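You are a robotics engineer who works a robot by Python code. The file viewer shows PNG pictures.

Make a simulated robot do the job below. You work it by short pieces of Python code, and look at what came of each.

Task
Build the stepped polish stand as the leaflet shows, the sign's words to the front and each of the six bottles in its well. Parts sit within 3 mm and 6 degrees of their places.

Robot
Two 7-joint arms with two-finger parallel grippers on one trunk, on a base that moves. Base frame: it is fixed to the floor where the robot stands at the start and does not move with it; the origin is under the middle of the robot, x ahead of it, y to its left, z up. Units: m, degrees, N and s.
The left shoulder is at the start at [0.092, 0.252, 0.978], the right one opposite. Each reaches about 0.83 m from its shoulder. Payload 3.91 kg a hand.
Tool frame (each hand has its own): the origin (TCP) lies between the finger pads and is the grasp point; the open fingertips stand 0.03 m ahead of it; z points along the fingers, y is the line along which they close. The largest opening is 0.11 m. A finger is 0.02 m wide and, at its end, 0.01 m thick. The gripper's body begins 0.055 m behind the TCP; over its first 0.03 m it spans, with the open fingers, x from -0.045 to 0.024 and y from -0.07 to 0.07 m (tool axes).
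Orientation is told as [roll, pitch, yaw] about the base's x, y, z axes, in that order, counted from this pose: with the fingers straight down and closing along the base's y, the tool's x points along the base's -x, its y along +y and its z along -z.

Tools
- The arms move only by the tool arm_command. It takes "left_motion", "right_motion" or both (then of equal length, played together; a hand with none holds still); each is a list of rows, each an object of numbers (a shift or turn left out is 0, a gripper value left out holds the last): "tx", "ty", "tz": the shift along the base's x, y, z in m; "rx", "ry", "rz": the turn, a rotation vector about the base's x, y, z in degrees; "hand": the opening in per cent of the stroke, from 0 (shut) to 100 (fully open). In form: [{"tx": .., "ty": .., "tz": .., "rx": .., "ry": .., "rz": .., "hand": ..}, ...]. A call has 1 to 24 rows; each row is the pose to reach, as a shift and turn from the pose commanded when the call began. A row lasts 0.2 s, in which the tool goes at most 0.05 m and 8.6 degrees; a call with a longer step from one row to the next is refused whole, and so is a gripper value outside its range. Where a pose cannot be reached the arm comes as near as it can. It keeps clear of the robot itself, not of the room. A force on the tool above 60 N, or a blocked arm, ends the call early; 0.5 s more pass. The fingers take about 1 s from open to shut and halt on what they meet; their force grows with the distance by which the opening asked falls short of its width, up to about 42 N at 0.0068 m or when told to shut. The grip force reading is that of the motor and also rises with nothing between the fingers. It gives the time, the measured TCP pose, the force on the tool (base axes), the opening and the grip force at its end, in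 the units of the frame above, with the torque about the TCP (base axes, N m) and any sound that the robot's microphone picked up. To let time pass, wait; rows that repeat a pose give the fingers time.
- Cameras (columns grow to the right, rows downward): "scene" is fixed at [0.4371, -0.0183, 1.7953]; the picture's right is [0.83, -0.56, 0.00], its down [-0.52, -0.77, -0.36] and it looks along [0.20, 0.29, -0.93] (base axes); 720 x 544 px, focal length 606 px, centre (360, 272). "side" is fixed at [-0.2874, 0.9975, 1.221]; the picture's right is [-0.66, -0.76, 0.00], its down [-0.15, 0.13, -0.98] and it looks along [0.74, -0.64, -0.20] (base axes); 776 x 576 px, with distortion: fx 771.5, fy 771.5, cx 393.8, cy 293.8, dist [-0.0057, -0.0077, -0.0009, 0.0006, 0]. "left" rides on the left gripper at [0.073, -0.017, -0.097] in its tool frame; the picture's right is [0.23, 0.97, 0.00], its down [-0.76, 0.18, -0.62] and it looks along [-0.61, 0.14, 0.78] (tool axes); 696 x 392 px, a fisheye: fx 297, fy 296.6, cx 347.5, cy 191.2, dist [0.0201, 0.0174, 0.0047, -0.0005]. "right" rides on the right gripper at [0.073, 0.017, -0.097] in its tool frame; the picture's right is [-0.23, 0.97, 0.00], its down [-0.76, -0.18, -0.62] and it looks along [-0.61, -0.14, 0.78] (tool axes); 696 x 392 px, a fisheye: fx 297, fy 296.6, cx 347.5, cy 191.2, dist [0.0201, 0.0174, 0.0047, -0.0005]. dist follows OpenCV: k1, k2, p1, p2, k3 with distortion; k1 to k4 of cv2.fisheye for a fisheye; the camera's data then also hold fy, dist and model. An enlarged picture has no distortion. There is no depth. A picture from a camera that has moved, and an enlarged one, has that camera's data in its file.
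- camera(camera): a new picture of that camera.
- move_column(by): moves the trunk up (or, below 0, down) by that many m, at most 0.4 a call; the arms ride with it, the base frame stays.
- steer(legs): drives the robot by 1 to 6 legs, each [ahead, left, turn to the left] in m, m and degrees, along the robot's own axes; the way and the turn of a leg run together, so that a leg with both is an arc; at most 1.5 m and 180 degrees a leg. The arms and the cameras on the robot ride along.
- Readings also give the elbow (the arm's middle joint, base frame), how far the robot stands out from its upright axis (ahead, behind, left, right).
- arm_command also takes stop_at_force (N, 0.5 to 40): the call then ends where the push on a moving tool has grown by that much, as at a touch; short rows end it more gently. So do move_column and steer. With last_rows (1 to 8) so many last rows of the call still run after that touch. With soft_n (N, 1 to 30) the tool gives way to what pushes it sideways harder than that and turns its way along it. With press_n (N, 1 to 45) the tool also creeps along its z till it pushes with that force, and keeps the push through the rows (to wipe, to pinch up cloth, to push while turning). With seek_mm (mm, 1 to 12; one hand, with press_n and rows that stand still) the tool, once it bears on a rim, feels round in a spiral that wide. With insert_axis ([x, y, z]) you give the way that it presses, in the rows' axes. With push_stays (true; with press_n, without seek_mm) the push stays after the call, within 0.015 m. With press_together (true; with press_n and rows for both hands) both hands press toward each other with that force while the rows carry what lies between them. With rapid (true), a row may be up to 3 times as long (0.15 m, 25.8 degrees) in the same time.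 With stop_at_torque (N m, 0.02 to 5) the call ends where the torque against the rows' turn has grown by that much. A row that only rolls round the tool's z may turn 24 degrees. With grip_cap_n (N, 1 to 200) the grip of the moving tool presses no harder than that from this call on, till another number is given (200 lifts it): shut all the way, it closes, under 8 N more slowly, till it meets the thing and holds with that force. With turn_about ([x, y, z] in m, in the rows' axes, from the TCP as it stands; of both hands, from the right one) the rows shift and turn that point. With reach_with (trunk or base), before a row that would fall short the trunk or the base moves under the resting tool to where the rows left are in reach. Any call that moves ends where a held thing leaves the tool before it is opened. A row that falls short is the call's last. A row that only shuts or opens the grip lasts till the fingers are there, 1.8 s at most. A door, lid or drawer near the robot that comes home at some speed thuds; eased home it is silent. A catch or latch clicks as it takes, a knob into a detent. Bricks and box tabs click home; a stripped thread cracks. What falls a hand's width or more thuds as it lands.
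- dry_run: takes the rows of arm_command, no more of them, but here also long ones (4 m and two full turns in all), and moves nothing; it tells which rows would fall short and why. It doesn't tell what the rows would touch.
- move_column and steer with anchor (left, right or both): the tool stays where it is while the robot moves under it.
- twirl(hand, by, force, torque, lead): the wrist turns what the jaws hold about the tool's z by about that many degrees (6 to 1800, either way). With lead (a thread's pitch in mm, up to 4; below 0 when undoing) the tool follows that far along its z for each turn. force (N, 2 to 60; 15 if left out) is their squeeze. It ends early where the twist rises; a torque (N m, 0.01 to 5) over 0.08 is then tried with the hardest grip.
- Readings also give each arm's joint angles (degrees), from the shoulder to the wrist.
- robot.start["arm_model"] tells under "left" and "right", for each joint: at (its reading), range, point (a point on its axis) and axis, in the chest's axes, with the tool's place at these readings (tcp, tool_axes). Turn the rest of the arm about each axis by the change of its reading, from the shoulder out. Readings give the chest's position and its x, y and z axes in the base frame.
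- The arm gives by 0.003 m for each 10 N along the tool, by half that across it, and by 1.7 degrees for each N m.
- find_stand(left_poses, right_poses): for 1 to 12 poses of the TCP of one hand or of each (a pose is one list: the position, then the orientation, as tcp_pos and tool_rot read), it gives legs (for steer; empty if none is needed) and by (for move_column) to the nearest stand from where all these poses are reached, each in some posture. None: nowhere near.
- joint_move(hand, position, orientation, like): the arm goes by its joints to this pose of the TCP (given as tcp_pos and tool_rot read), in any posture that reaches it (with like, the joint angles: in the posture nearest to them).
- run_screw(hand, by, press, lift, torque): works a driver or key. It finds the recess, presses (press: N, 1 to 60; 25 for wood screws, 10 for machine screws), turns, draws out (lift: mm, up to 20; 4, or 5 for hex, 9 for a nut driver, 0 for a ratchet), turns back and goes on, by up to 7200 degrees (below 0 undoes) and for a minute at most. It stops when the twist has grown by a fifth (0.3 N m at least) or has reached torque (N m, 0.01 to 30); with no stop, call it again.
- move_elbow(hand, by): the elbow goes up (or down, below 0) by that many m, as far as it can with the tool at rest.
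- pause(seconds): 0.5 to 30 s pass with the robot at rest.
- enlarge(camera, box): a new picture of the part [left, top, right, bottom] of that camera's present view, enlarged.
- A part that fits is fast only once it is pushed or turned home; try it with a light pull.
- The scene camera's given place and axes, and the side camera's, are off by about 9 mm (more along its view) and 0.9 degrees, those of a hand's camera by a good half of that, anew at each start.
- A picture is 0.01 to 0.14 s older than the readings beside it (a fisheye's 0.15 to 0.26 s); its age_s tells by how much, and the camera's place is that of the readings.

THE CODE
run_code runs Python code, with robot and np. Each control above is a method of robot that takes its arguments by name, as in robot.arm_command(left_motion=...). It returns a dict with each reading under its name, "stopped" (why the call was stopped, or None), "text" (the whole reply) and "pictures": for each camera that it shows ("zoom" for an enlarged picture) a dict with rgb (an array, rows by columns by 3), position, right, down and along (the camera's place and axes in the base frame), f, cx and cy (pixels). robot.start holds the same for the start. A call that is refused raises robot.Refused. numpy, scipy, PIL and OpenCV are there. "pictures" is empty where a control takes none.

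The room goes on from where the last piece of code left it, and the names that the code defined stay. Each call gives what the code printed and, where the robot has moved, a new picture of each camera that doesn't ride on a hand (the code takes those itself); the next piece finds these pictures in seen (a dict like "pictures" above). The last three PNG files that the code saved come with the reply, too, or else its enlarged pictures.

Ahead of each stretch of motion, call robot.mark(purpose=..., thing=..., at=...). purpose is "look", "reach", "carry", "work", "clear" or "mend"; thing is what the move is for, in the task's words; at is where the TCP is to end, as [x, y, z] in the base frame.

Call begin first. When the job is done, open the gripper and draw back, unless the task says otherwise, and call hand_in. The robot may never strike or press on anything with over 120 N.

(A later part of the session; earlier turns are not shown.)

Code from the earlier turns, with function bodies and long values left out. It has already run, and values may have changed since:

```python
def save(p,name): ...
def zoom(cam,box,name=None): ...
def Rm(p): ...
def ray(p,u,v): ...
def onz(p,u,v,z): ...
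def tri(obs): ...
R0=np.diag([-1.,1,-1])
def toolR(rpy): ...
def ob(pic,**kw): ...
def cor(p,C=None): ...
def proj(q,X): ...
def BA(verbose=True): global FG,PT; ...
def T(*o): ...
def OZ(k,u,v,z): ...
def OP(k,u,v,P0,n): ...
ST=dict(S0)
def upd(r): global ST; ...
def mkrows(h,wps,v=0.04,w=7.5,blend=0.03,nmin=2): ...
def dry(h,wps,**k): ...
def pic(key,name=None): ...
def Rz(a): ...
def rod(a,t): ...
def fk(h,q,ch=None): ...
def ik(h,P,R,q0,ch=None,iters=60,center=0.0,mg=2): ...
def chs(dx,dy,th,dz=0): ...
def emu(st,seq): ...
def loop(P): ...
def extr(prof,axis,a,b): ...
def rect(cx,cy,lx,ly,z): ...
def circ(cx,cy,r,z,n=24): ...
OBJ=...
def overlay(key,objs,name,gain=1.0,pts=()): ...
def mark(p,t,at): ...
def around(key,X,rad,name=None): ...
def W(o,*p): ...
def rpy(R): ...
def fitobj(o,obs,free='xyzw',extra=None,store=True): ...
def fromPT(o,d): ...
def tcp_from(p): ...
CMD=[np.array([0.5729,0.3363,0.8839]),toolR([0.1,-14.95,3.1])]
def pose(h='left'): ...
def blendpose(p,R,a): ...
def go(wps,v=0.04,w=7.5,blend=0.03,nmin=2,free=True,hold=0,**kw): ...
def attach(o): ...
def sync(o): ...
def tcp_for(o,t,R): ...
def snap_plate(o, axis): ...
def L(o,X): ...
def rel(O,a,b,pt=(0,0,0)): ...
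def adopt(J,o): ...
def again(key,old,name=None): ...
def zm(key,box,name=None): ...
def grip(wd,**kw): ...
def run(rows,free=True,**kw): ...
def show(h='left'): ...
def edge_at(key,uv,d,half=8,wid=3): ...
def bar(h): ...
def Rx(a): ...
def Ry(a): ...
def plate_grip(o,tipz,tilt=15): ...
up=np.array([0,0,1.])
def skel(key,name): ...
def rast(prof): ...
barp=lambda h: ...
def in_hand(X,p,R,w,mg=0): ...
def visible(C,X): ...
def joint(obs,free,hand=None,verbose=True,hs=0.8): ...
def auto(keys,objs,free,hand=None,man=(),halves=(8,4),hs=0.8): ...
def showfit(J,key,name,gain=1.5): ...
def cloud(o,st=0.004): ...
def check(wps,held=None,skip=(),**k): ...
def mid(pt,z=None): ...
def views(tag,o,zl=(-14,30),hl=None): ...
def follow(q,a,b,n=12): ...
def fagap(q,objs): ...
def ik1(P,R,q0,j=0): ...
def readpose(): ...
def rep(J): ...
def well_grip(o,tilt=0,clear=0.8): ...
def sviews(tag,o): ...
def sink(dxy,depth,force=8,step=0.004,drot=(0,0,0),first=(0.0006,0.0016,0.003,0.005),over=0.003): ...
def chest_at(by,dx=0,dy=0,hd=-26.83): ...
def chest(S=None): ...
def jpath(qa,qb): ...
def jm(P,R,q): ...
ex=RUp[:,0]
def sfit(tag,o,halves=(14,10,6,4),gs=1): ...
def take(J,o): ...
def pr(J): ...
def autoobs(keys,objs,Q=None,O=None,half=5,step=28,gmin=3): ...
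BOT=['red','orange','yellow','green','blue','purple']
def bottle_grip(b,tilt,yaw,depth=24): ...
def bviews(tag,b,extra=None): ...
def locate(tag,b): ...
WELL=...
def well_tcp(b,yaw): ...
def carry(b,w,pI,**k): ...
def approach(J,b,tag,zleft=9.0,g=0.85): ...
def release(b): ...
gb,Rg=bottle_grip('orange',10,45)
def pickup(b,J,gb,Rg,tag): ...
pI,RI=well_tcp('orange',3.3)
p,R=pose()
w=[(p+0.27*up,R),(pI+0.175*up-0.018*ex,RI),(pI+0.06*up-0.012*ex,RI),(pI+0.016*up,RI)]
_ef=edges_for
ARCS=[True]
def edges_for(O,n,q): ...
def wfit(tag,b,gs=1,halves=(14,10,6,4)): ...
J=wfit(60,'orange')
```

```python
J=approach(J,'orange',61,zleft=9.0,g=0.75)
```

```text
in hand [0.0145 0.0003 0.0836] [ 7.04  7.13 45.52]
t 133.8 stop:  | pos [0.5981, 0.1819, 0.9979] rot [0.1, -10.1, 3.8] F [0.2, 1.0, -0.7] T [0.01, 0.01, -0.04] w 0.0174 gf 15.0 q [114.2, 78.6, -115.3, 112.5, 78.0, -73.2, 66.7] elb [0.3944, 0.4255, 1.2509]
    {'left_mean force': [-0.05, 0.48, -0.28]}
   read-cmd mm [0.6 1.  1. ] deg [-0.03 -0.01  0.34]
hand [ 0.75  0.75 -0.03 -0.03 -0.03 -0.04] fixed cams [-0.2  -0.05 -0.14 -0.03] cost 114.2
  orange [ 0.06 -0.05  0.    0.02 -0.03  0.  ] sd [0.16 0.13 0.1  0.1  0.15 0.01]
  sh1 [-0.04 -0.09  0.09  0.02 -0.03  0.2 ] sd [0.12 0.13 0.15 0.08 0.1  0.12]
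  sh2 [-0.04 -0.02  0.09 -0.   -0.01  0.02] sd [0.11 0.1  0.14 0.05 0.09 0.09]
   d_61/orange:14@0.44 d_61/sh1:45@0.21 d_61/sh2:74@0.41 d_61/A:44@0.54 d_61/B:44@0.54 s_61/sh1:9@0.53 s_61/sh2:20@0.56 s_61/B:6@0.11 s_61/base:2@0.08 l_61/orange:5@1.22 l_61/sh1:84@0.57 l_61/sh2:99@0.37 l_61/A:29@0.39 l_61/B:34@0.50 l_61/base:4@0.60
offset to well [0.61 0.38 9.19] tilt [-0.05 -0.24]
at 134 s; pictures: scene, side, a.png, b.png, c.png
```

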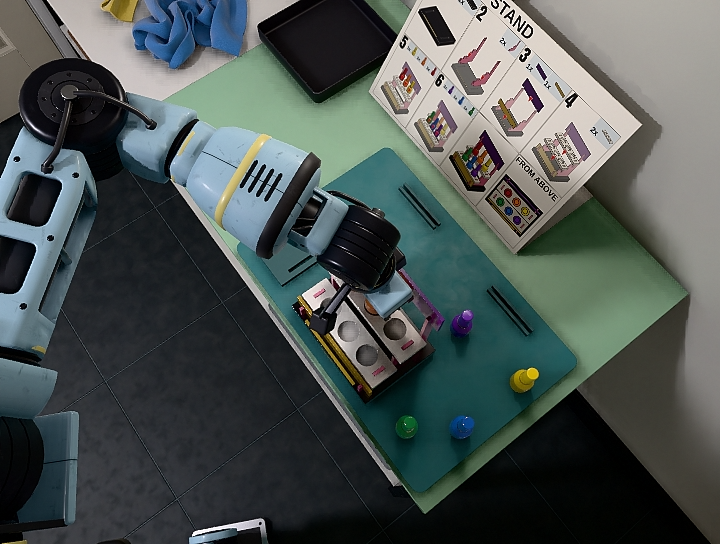

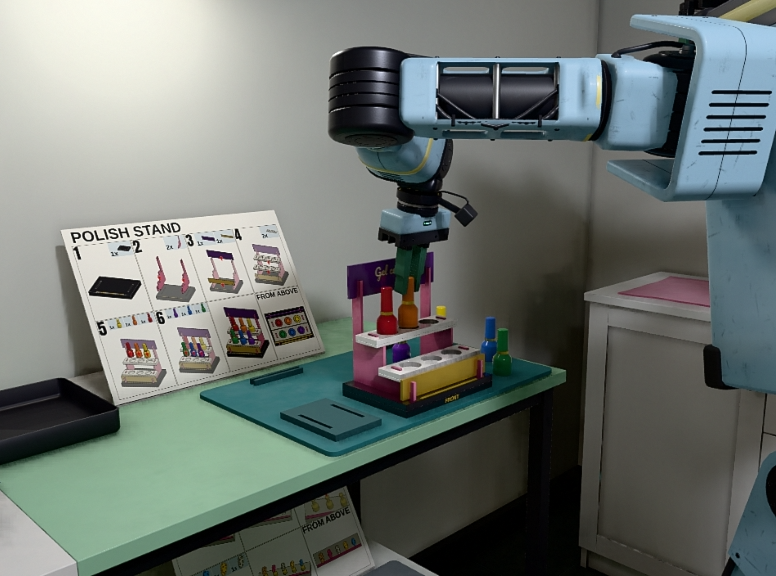

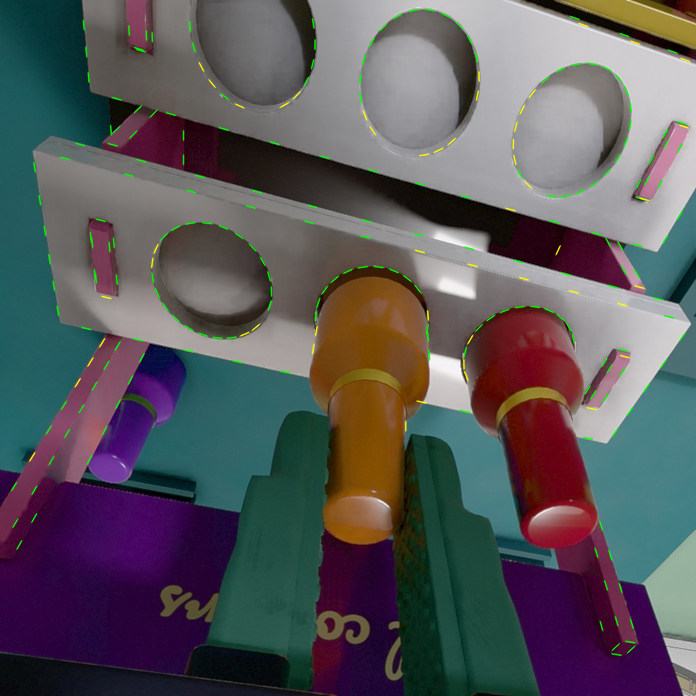

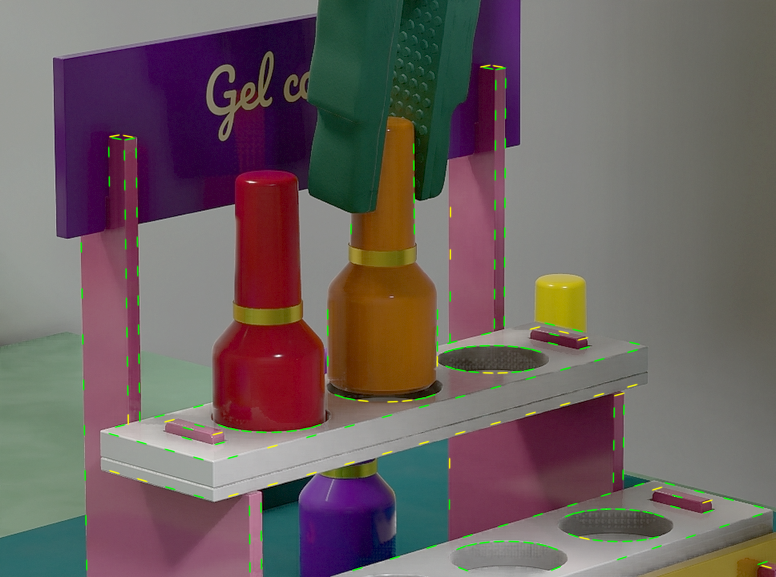

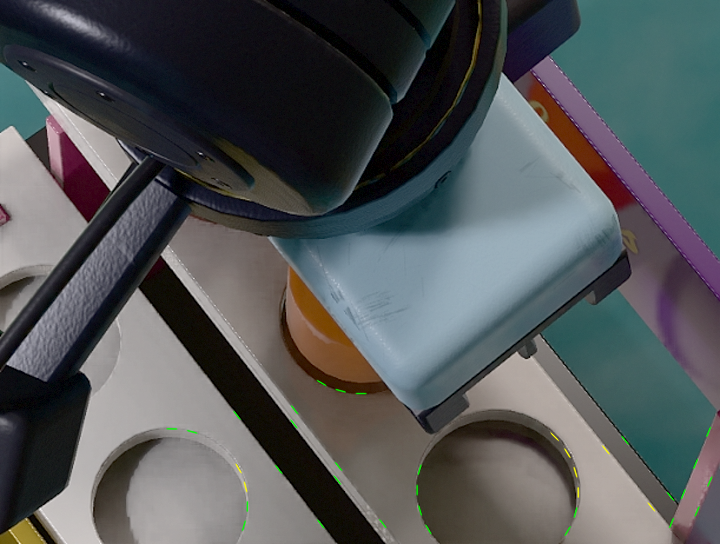

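```python
print(J['p'],J['off'])
CMD[0],CMD[1]=J['p'],J['R']
r=sink((-0.4,-0.3),0.0092,force=3,step=0.003,first=(0.0004,0.0014,0.003,0.005),over=0.0025)
print(readpose()[0]-J['p'])
again('d_62','d_61')
```

```text
[0.5992 0.1818 0.9972] [0.61 0.38 9.19]
t 135.9 stop: stopped in row 8 (left hand): the force on the tool changed by as much as was asked; the c | pos [0.5984, 0.1806, 0.9887] rot [0.1, -10.0, 3.8] F [-0.3, 0.5, 0.4] T [0.03, -0.02, 0.01] w 0.0174 gf 14.6 q [112.9, 78.2, -115.5, 112.2, 77.2, -72.0, 67.1] elb [0.3957, 0.4231, 1.2514]
   read-cmd mm [-0.6 -1.   2.5] deg [0.04 0.14 0.22]
sank 9.2 of 9.2
[-0.001  -0.0013 -0.0092]
at 136 s; pictures: scene, side, 665_zoom.png
```

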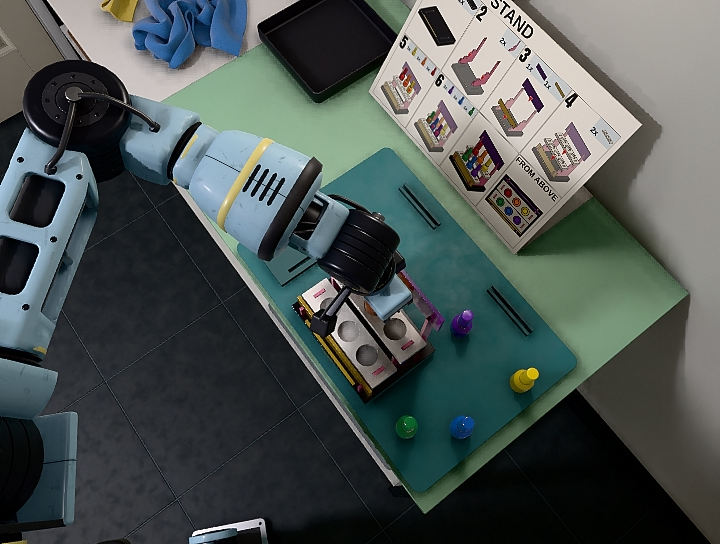

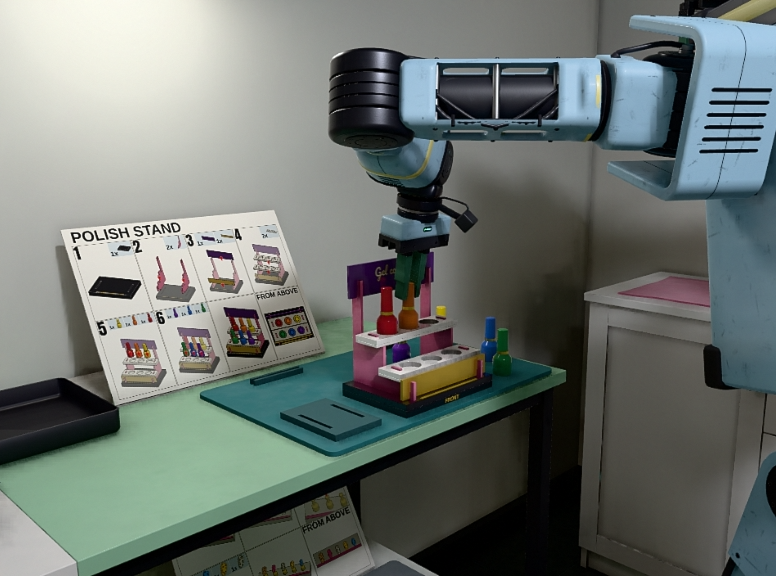

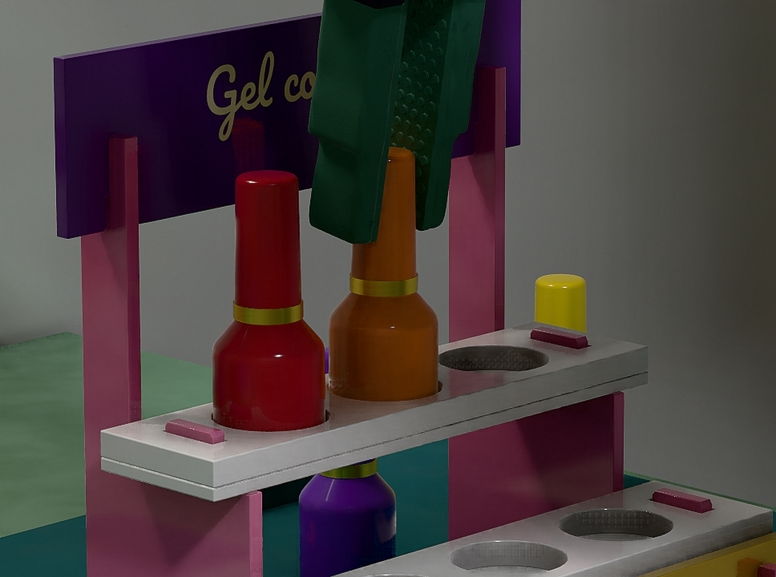

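```python
b='yellow'
gb,Rg=bottle_grip(b,12,3)
p,R=readpose()[:2]
print(gb,p)
w=[(p+0.075*up-0.010*ex,R,0.036),(np.array([0.66,0.04,1.04]),Rg,0.04),(gb+0.09*up,Rg,0.04),(gb+0.035*up,Rg,0.04)]
print(ex)
check(w); dry('left',w)
```

```text
[ 0.7354 -0.0297  0.8915] [0.5982 0.1805 0.988 ]
[0.9986 0.0533 0.    ]
12 rows; hand gap {'sign': (0, 5), 'red': (15, 1), 'orange': (2, 0), 'B': (20, 5), 'yellow': (15, 11)} | forearm gap {} | held gap {} | q end [  97.   32. -110.   58.   88.  -63.   60.] 0 elb [0.4964 0.1806 1.2143]
every row is in reach
at 136 s; pictures: scene, side
```

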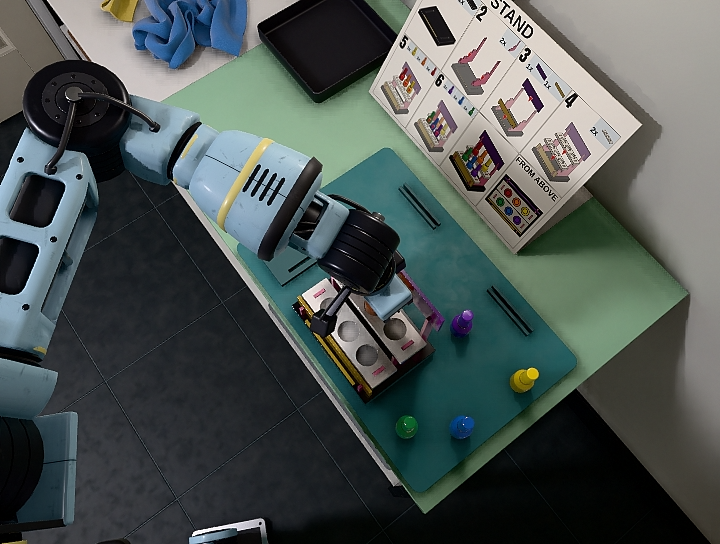

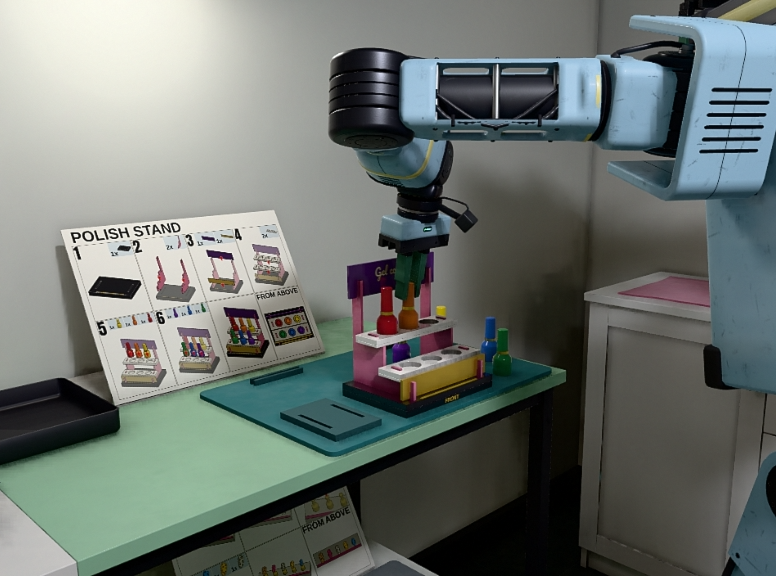

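```python
w=[(p+0.06*up-0.008*ex,R,0.036),(np.array([0.605,0.035,1.04]),Rg,0.04),(gb+0.10*up-0.015*ex,Rg,0.04),(gb+0.035*up,Rg,0.04)]
check(w,blend=0.04)
w=[(p+0.10*up-0.008*ex,R,0.036),(np.array([0.65,0.04,1.075]),Rg,0.04),(gb+0.10*up-0.01*ex,Rg,0.04),(gb+0.035*up,Rg,0.04)]
check(w,blend=0.04)
```

```text
12 rows; hand gap {'sign': (15, 5), 'red': (15, 1), 'orange': (2, 0), 'B': (20, 5), 'yellow': (15, 11)} | forearm gap {} | held gap {} | q end [  97.   32. -109.   58.   88.  -63.   60.] 0 elb [0.4963 0.1808 1.2137]
13 rows; hand gap {'sign': (20, 0), 'red': (15, 1), 'orange': (2, 0), 'yellow': (15, 12)} | forearm gap {} | held gap {} | q end [  97.   32. -109.   58.   88.  -64.   60.] 0 elb [0.4963 0.1809 1.2137]
at 136 s; pictures: none, as the robot has not moved
```

```python
release('orange')
p,R=pose()
w=[(p+0.105*up-0.008*ex,R,0.036),(np.array([0.645,0.04,1.08]),Rg,0.04),(gb+0.10*up-0.01*ex,Rg,0.04),(gb+0.035*up,Rg,0.04)]
mark('reach','yellow bottle',gb)
go(w,hold=2,blend=0.04)
J=locate(63,b)
print(J['O'][b][1]-OBJ[b][1])
showfit(J,'l_63','a.png');showfit(J,'d_63','b.png')
```

```text
t 136.6 stop:  | pos [0.5984, 0.1805, 0.9887] rot [0.1, -10.0, 3.8] F [0.4, 0.4, 0.3] T [-0.02, 0.0, -0.01] w 0.0335 gf 0.2 q [112.9, 78.2, -115.5, 112.2, 77.2, -72.0, 67.1] elb [0.3918, 0.4258, 1.2528]
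    {'left_mean force': [0.15, 0.1, -0.01]}
t 139.6 stop:  | pos [0.7331, -0.0303, 0.9275] rot [0.0, -11.8, 3.4] F [0.2, -0.1, 0.2] T [0.01, -0.02, 0.04] w 0.0395 gf 0.1 q [96.7, 31.6, -108.6, 58.6, 87.1, -63.9, 60.6] elb [0.4957, 0.182, 1.2101]
    {'left_mean force': [-0.18, 0.02, 0.03]}
   read-cmd mm [-1.7 -1.5  1.3] deg [-0.06  0.18  0.28]
hand [-0.23 -0.39 -0.45  0.    0.07 -0.  ] fixed cams [-0.35  0.78  0.   -0.  ] cost 30.4
  yellow [-0.37 -0.32  0.   -0.   -0.   -0.  ] sd [0.46 0.45 0.05 0.01 0.01 0.01]
   d_63/red:11@0.45 d_63/orange:21@0.95 d_63/yellow:5@0.14 d_63/green:10@1.13 d_63/blue:18@0.82 d_63/purple:5@1.29 l_63/yellow:24@0.10
hand-readings [ 0.4  0.1 -0.9]
[-0.0004 -0.0003  0.    ]
at 140 s; pictures: scene, side, a.png, b.png
```

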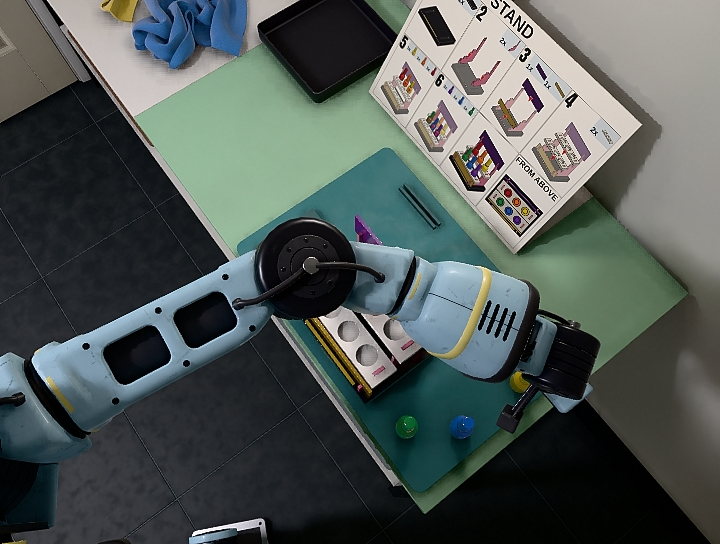

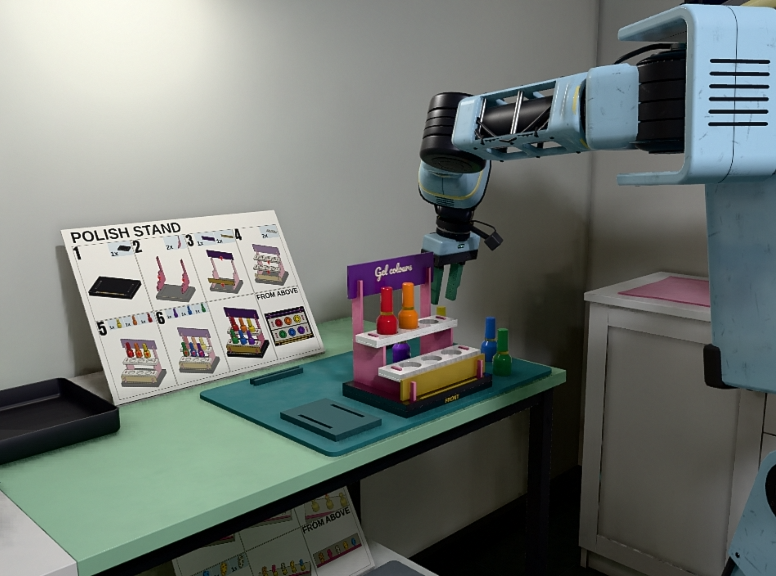

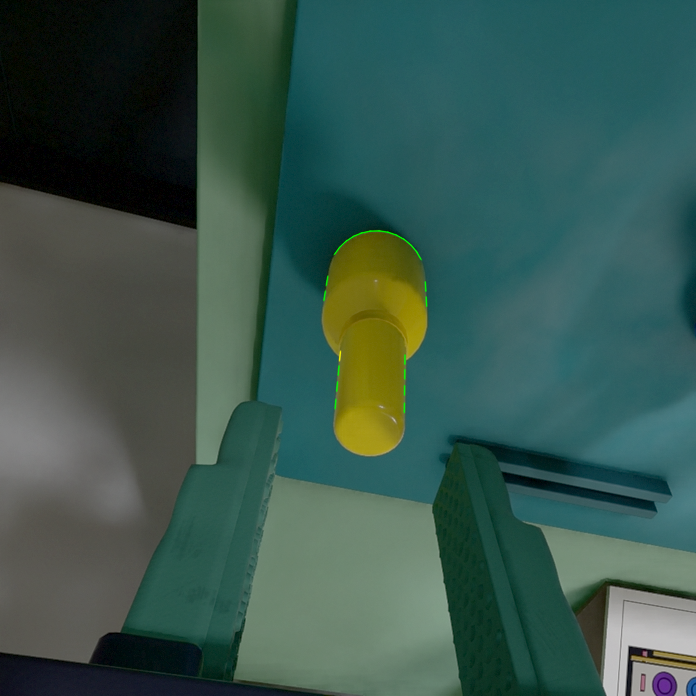

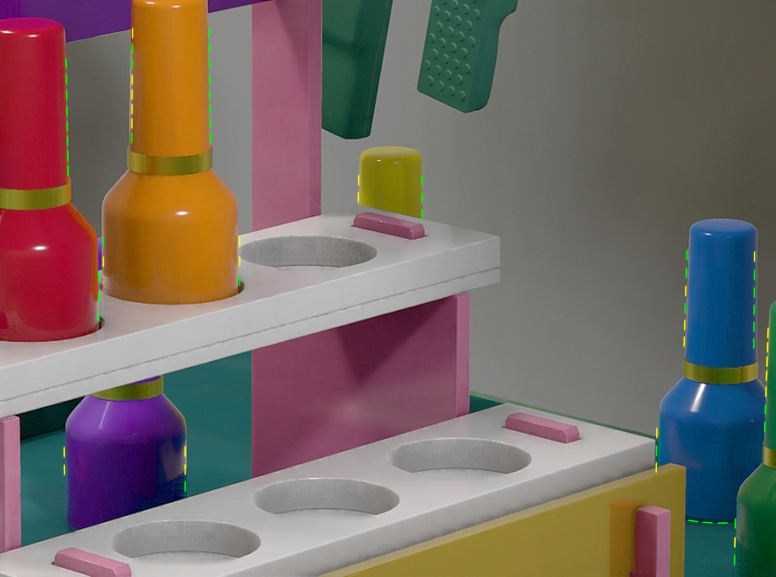

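```python
J=pickup(b,J,gb,Rg,64)
pI,RI=well_tcp(b,3.3)
p,R=pose()
w=[(p+0.06*up,R),(np.array([0.63,0.02,1.03]),RI),(pI+0.055*up-0.014*ex+np.array([0,-0.045,0]),RI),(pI+0.045*up-0.006*ex,RI),(pI+0.014*up,RI)]
print(pI)
check(w,held=b,blend=0.045,v=0.035)
showfit(J,'l_64','a.png')
```

```text
t 141.2 stop:  | pos [0.7369, -0.0289, 0.8914] rot [0.0, -11.8, 3.4] F [-0.2, -0.3, -0.3] T [-0.01, 0.0, -0.01] w 0.0297 gf 0.1 q [92.3, 29.4, -107.8, 53.1, 86.4, -61.1, 58.4] elb [0.4928, 0.1702, 1.1908]
   read-cmd mm [ 1.5  0.3 -0.3] deg [-0.07  0.17  0.28]
t 142.2 stop:  | pos [0.7368, -0.029, 0.8914] rot [0.0, -11.8, 3.4] F [-0.3, -0.2, 0.1] T [0.01, 0.01, 0.0] w 0.0175 gf 14.9 q [92.3, 29.4, -107.8, 53.1, 86.4, -61.1, 58.4] elb [0.4928, 0.1702, 1.1908]
    {'left_mean force': [-0.04, 0.19, -0.17]}
hand [ 0.68  0.16  0.28  0.03 -0.04  0.  ] fixed cams [-0.34  0.66 -0.   -0.  ] cost 26.6
  yellow [-0.71 -0.18 -0.   -0.06  0.04 -0.  ] sd [0.68 0.64 0.05 0.39 0.3  0.01]
   d_64/red:11@0.37 d_64/orange:21@0.86 d_64/yellow:3@0.08 d_64/green:10@1.09 d_64/blue:18@0.92 d_64/purple:5@1.29 l_64/yellow:16@0.08
in hand [ 0.0159 -0.0004  0.0813] [ 0.73 12.01  3.15]
[0.6003 0.135  0.9859]
12 rows; hand gap {'sign': (15, 7), 'B': (10, 11), 'orange': (20, 10)} | forearm gap {} | held gap {'B': (12, 11), 'orange': (15, 10), 'sh2': (7, 11)} | q end [ 112.   72. -113.  113.   76.  -73.   74.] 0 elb [0.4189 0.3969 1.2581]
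at 142 s; pictures: scene, side, a.png
```

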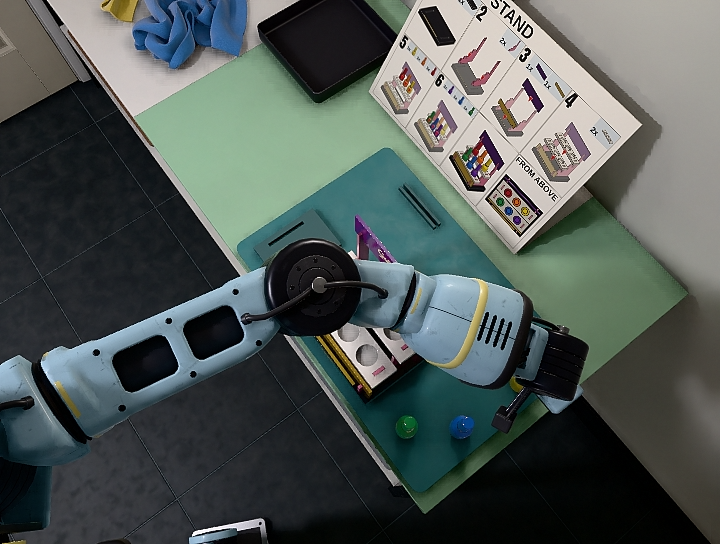

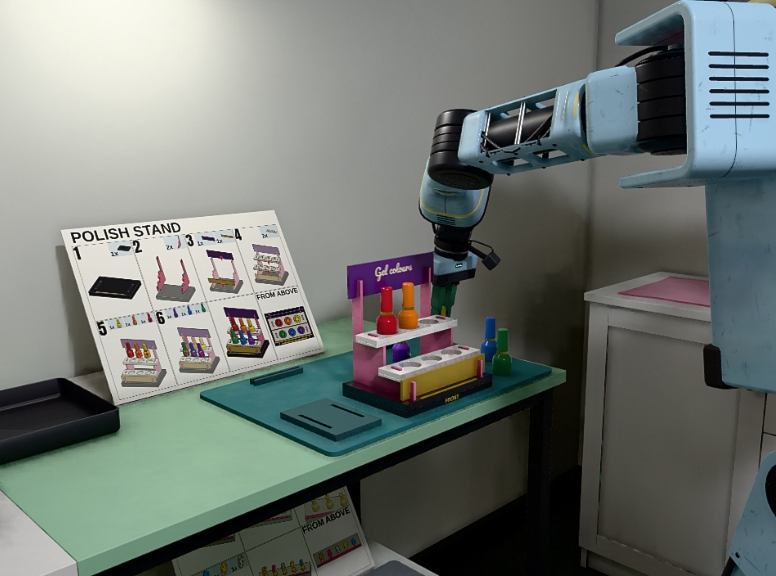

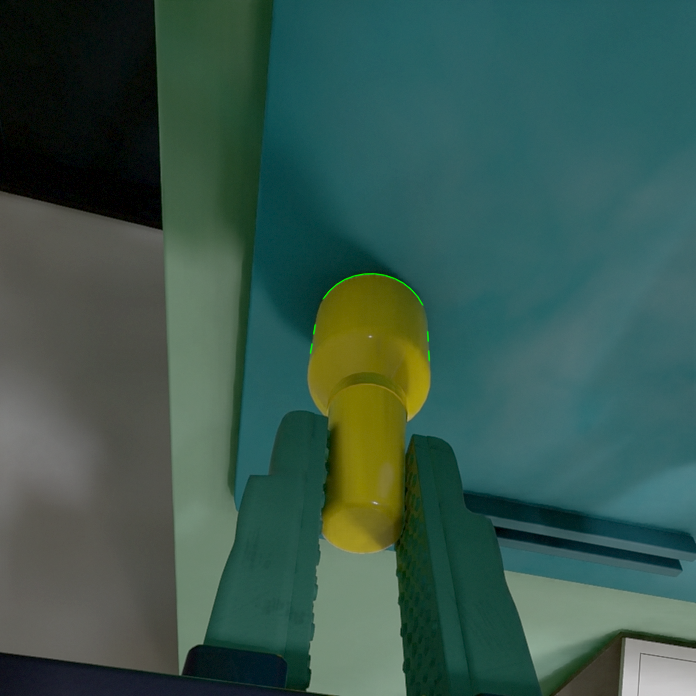

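```python
w=[(p+0.07*up,R),(np.array([0.62,0.015,1.035]),RI),(pI+0.055*up-0.018*ex+np.array([0,-0.045,0]),RI),(pI+0.045*up-0.006*ex,RI),(pI+0.014*up,RI)]
check(w,held=b,blend=0.045,v=0.035)
carry(b,w,pI,blend=0.045,v=0.035)
J=wfit(65,b)
```

```text
13 rows; hand gap {'sign': (20, 8), 'B': (10, 12), 'orange': (20, 11)} | forearm gap {} | held gap {'orange': (15, 11), 'B': (12, 12), 'sh2': (7, 12)} | q end [ 112.   72. -113.  113.   76.  -73.   74.] 0 elb [0.4189 0.3969 1.2582]
t 145.3 stop:  | pos [0.5995, 0.1342, 0.9978] rot [0.0, -12.0, 3.4] F [-0.1, -0.7, 0.2] T [0.04, -0.02, -0.02] w 0.0175 gf 14.4 q [112.7, 71.9, -114.2, 113.1, 76.1, -72.6, 74.1] elb [0.419, 0.3961, 1.2592]
    {'left_mean force': [0.5, -0.48, -0.52]}
   read-cmd mm [-1.3 -0.9 -2.2] deg [-0.09  0.1  -0.01]
hand [ 0.94  0.86 -0.    0.05 -0.03 -0.3 ] fixed cams [-0.09 -0.19 -0.07 -0.05] cost 80.6
  yellow [ 0.03  0.18  0.    0.14 -0.14  0.  ] sd [0.24 0.23 0.2  0.25 0.3  0.01]
  sh1 [-0.11  0.06  0.01  0.01 -0.03  0.17] sd [0.18 0.14 0.18 0.09 0.1  0.15]
  sh2 [ 0.03  0.   -0.04 -0.02 -0.01 -0.16] sd [0.16 0.13 0.16 0.07 0.1  0.13]
   d_65/yellow:14@0.53 d_65/sh1:25@0.15 d_65/sh2:62@0.40 d_65/A:28@0.46 d_65/B:15@0.55 s_65/sh1:4@0.66 s_65/sh2:6@0.14 s_65/B:2@0.30 s_65/base:3@0.12 l_65/yellow:5@0.88 l_65/sh1:74@0.69 l_65/sh2:68@0.53 l_65/A:4@0.16 l_65/B:25@0.72 l_65/base:7@0.59
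offset to well [ 0.02  0.34 11.8 ] tilt [-0.05 -0.21]
at 145 s; pictures: scene, side, a.png, b.png, c.png
```

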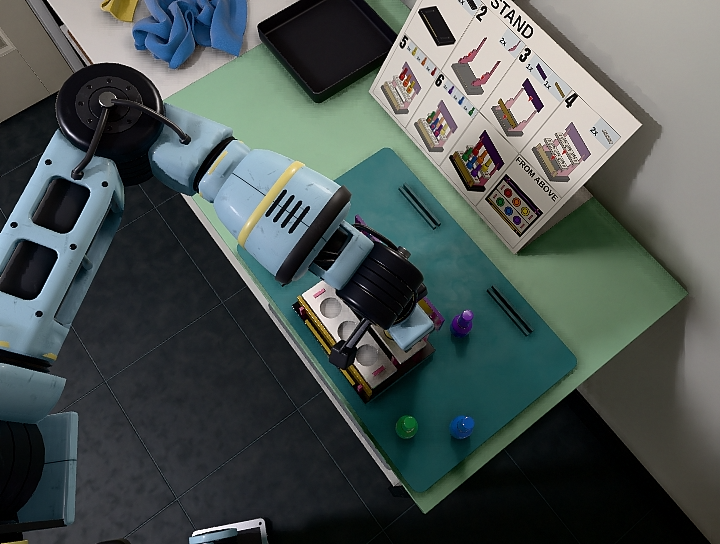

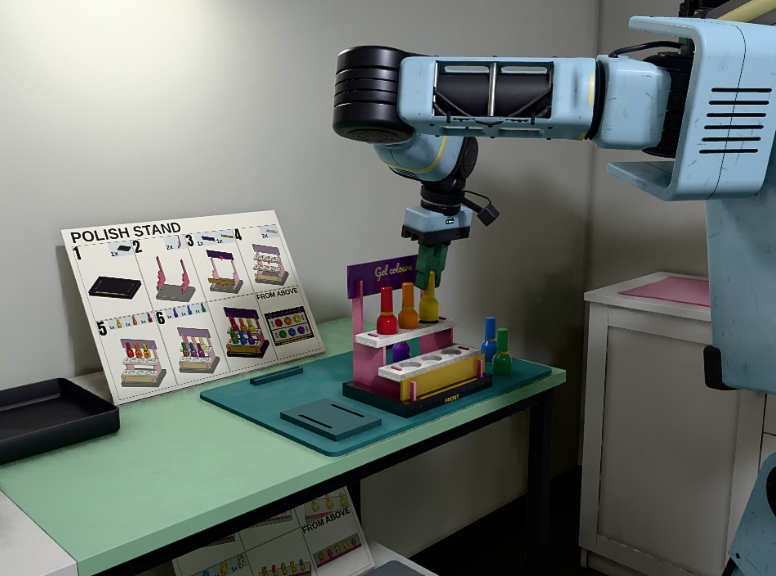

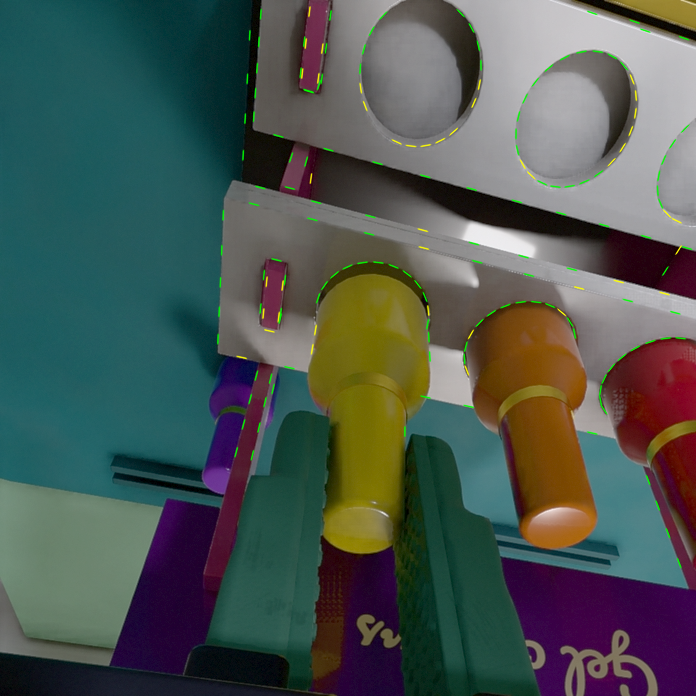

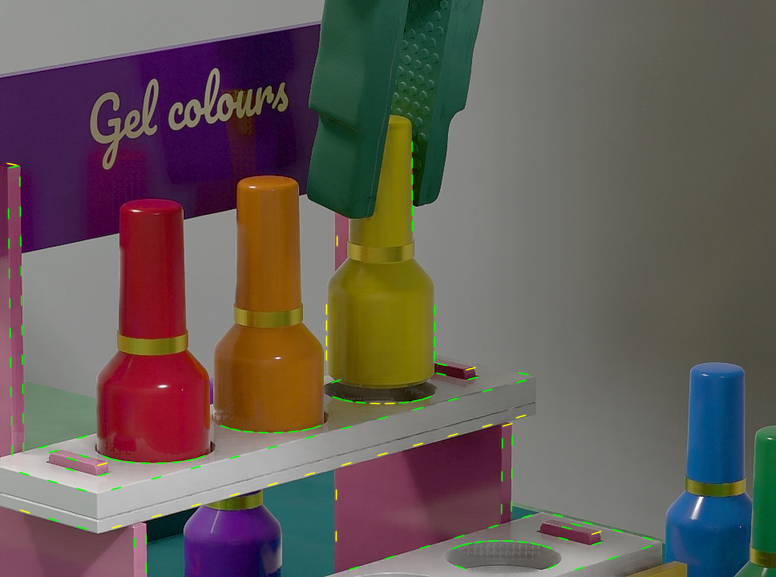

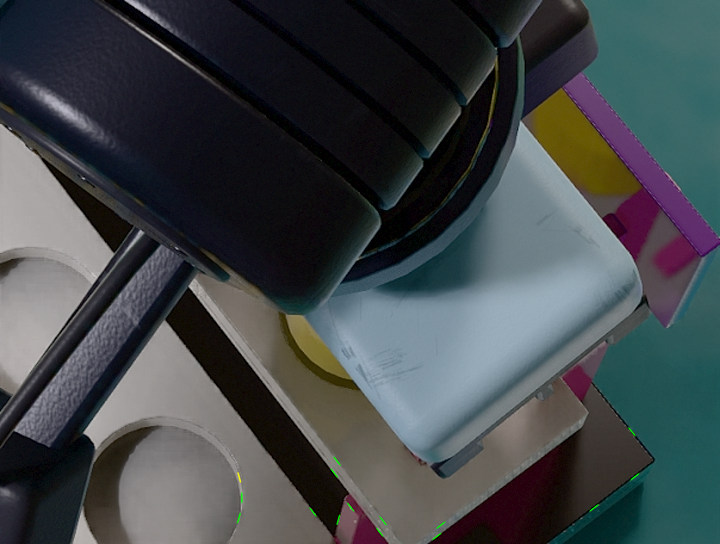

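```python
adopt(J,b)
r=sink((0,-0.1),J['off'][2]/1000,force=3,step=0.003,first=(0.002,0.0035,0.005,0.007),over=0.0025)
again('d_66','d_65')
gb2,Rg2=bottle_grip('green',10,3)
print(gb2)
```

```text
in hand [ 0.0157 -0.0001  0.0813] [ 0.58 11.87  3.15]
t 147.5 stop:  | pos [0.5994, 0.1347, 0.9866] rot [0.0, -11.9, 3.4] F [0.2, 1.3, -1.4] T [0.01, 0.01, 0.04] w 0.0175 gf 14.0 q [111.2, 71.5, -114.5, 112.6, 75.0, -71.2, 74.5] elb [0.4199, 0.3936, 1.2536]
    {'left_mean force': [0.01, 0.1, -0.7]}
   read-cmd mm [ 0.1 -0.5  2.7] deg [-0.13  0.12  0.22]
sank 11.6 of 11.8
[0.5428 0.0136 0.8917]
at 148 s; pictures: scene, side, 704_zoom.png
```

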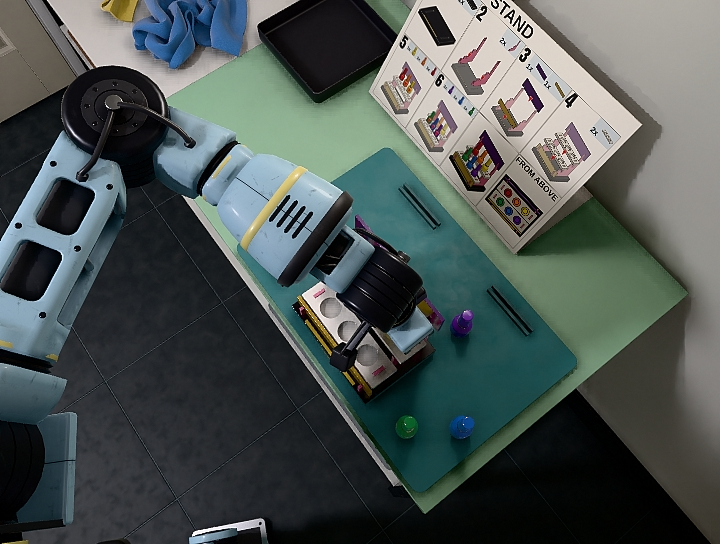

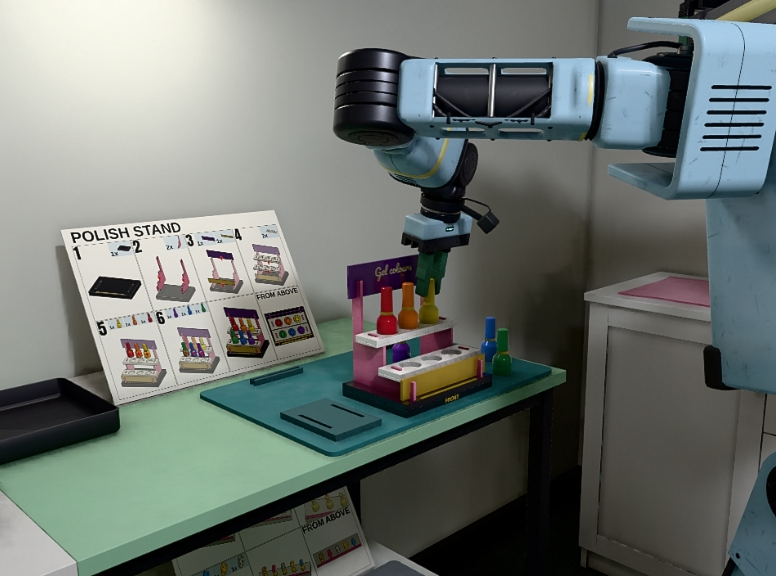

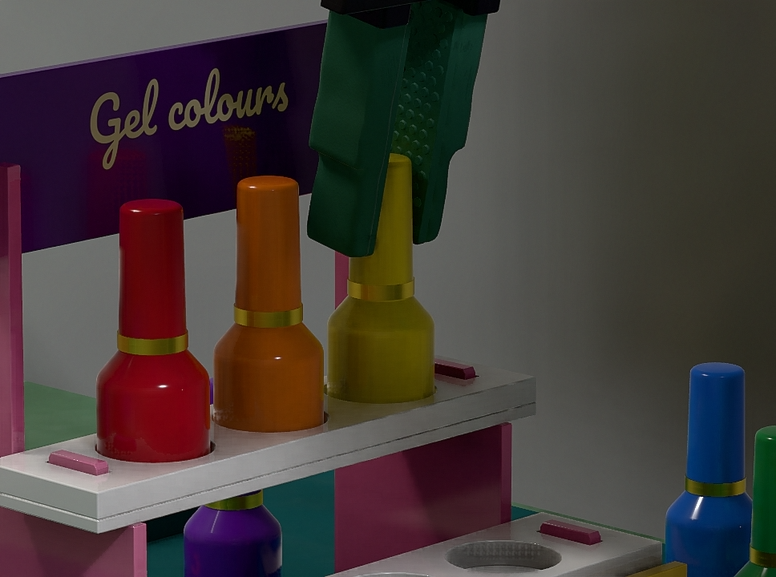

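```python
release('yellow')
b='green';gb,Rg=bottle_grip(b,10,3)
p,R=pose()
w=[(p+0.065*up-0.010*ex,R,0.036),(np.array([gb[0]+0.004,gb[1]+0.012,1.035]),Rg,0.04),(gb+0.035*up,Rg,0.04)]
check(w,blend=0.035);dry('left',w)
```

```text
t 148.1 stop:  | pos [0.5995, 0.1347, 0.9867] rot [0.0, -11.9, 3.4] F [-0.7, 0.4, 0.1] T [0.01, 0.02, 0.01] w 0.034 gf 0.0 q [111.2, 71.4, -114.5, 112.6, 75.0, -71.2, 74.5] elb [0.4199, 0.3936, 1.2536]
    {'left_mean force': [0.3, 0.03, -0.06]}
9 rows; hand gap {'B': (10, 0), 'sign': (20, 0), 'orange': (10, 0), 'yellow': (10, 0), 'green': (15, 8)} | forearm gap {} | held gap {} | q end [ 103.   51. -115.  113.   70.  -68.   97.] 0 elb [0.48   0.2936 1.2363]
every row is in reach
at 148 s; pictures: scene, side
```

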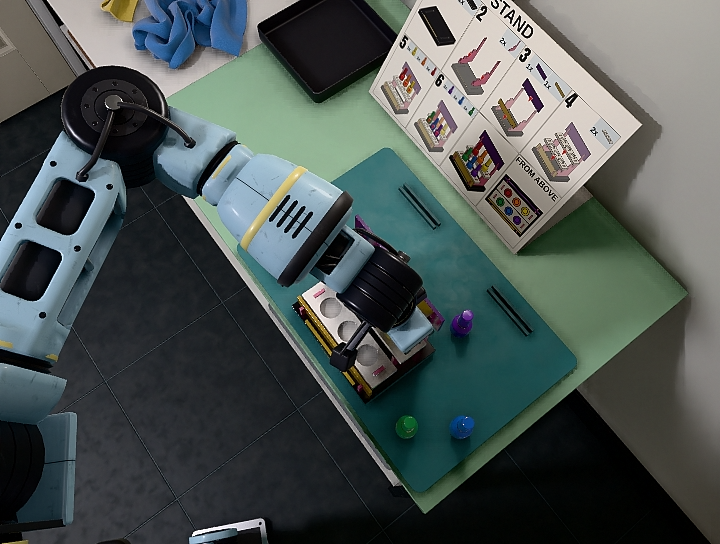

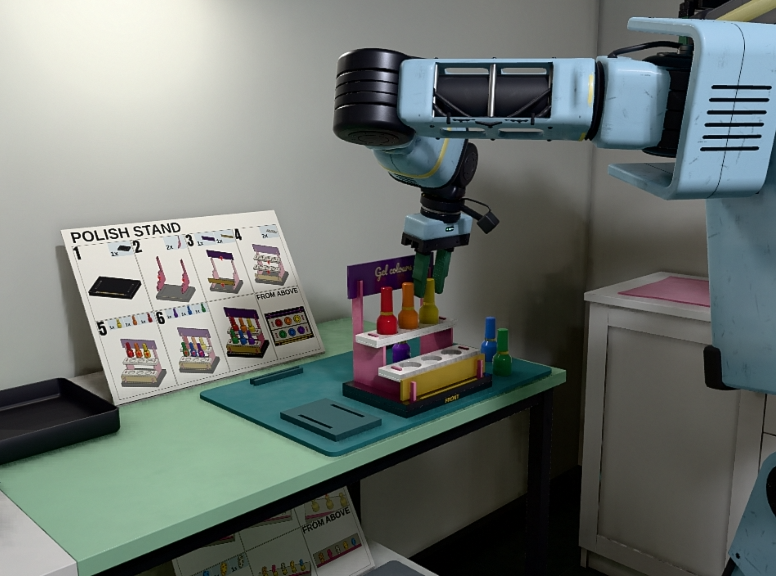

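```python
mark('reach','green bottle',gb)
go(w,hold=2,blend=0.035)
J=locate(67,b)
print(J['O'][b][1]-OBJ[b][1])
showfit(J,'l_67','a.png');showfit(J,'d_67','b.png')
```

```text
t 150.4 stop:  | pos [0.5412, 0.0168, 0.9279] rot [0.1, -10.2, 3.3] F [0.0, 0.5, -0.2] T [0.02, -0.02, 0.03] w 0.0409 gf 0.0 q [102.7, 51.4, -115.6, 112.9, 69.9, -68.1, 97.4] elb [0.4756, 0.2971, 1.2372]
    {'left_mean force': [0.16, -0.16, 0.21]}
   read-cmd mm [-1.5  2.4  0.2] deg [ 0.05 -0.13  0.29]
hand [ 0.43  1.04  0.7  -0.17 -0.15  0.18] fixed cams [-0.1   0.22  0.    0.  ] cost 23.0
  green [ 0.18 -0.05 -0.   -0.    0.   -0.  ] sd [0.2  0.21 0.05 0.01 0.01 0.01]
   d_67/green:26@0.57 d_67/blue:13@1.19 d_67/base:19@0.09 l_67/green:23@0.23 l_67/blue:9@0.17 l_67/purple:6@0.62 l_67/base:16@0.23
hand-readings [1.  0.2 0.6]
[ 0.0002 -0.0001 -0.    ]
at 150 s; pictures: scene, side, a.png, b.png
```

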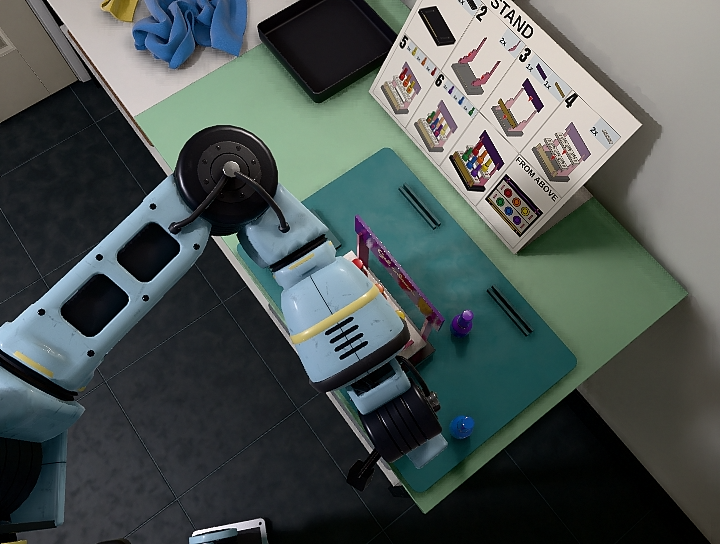

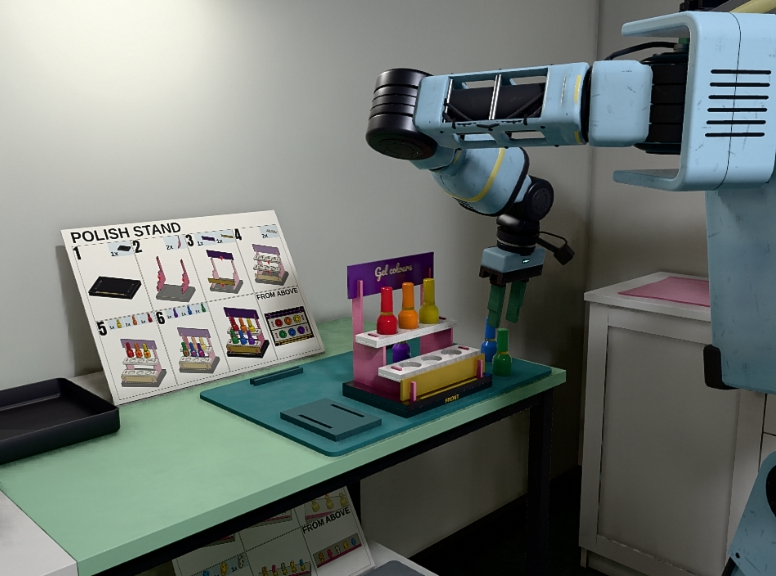

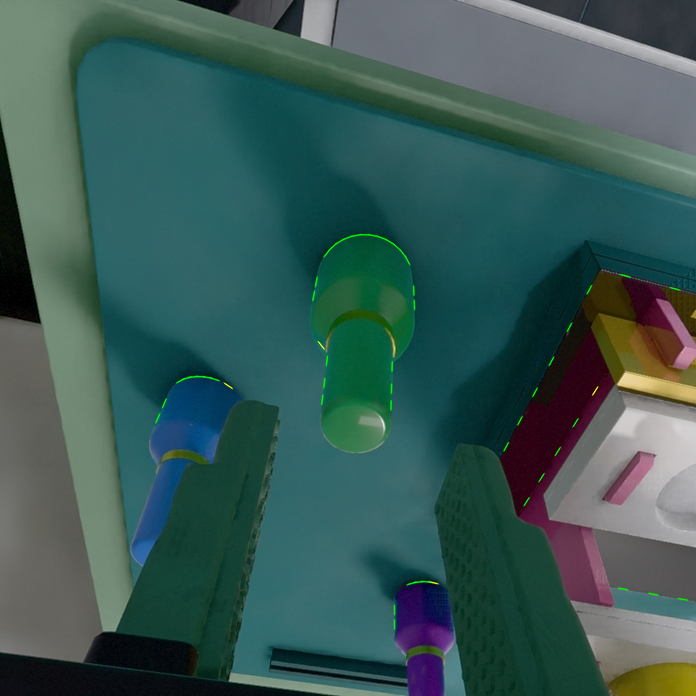

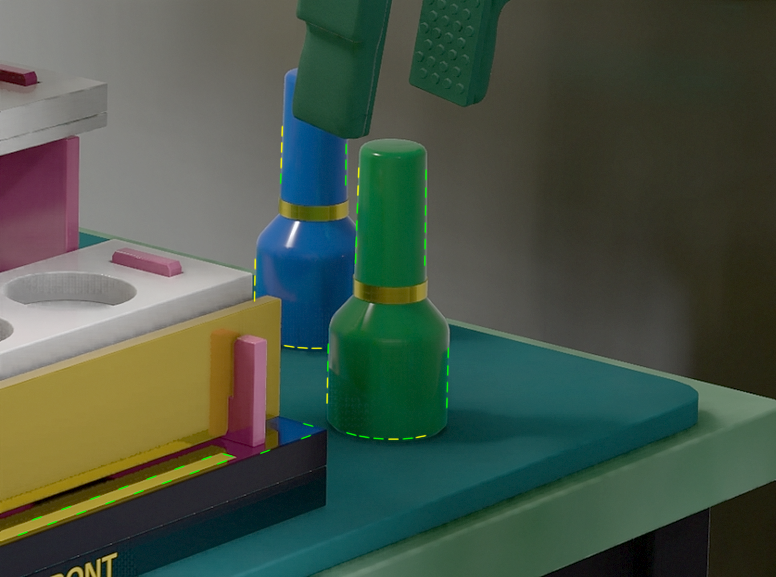

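```python
check([(gb,Rg,0.03)],v=0.02)
blendpose(J['p'],J['R'],0.3)
J=pickup(b,J,gb,Rg,68)
pI,RI=well_tcp(b,3.3)
p,R=pose()
w=[(np.array([p[0],p[1],pI[2]+0.045]),R),(pI+0.045*up-0.008*ex,RI),(pI+0.014*up,RI)]
print(pI)
check(w,held=b,blend=0.035,v=0.035);dry('left',w)
showfit(J,'l_68','a.png')
from PIL import Image
z=robot.enlarge(camera='scene',box=[440,120,570,245])['pictures']['zoom']['rgb']
Image.fromarray(z).rotate(45,expand=True,resample=Image.BICUBIC).save('b.png')
```

```text
4 rows; hand gap {'green': (6, 3)} | forearm gap {} | held gap {} | q end [  99.   49. -117.  109.   67.  -64.   98.] 0 elb [0.4809 0.2842 1.2214]
t 151.6 stop:  | pos [0.5424, 0.0125, 0.891] rot [0.2, -10.1, 3.3] F [0.1, 0.1, -0.2] T [0.02, -0.01, 0.03] w 0.0301 gf 0.0 q [98.2, 49.2, -116.1, 109.1, 66.8, -65.2, 98.1] elb [0.4813, 0.2845, 1.2168]
   read-cmd mm [-0.2 -1.2 -0.4] deg [ 0.13 -0.05  0.26]
t 152.6 stop:  | pos [0.5423, 0.0124, 0.8909] rot [0.2, -10.1, 3.3] F [-0.7, 0.2, -1.3] T [0.0, -0.01, -0.01] w 0.0176 gf 14.0 q [98.1, 49.2, -116.1, 109.1, 66.8, -65.2, 98.1] elb [0.4813, 0.2845, 1.2168]
    {'left_mean force': [-0.28, 0.18, -0.22]}
hand [ 1.27 -0.2   0.4  -0.12 -0.05  0.12] fixed cams [ 0.05  0.14 -0.   -0.  ] cost 17.0
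  green [ 0.14 -1.24  0.    0.06 -0.07  0.  ] sd [0.33 0.39 0.05 0.33 0.27 0.01]
   d_68/green:19@0.61 d_68/blue:11@0.74 d_68/base:19@0.07 l_68/green:16@0.17 l_68/blue:9@0.50 l_68/base:16@0.29
in hand [0.0123 0.     0.0822] [0.42 9.98 3.25]
[0.5443 0.227  0.944 ]
11 rows; hand gap {'red': (20, 10)} | forearm gap {} | held gap {'sh2': (11, 10), 'A': (11, 10), 'sh1': (7, 10), 'rail': (16, 10), 'red': (18, 10)} | q end [ 111.   90. -119.  122.   70.  -69.   66.] 0 elb [0.3395 0.4654 1.2359]
every row is in reach
at 153 s; pictures: scene, side, a.png, b.png
```

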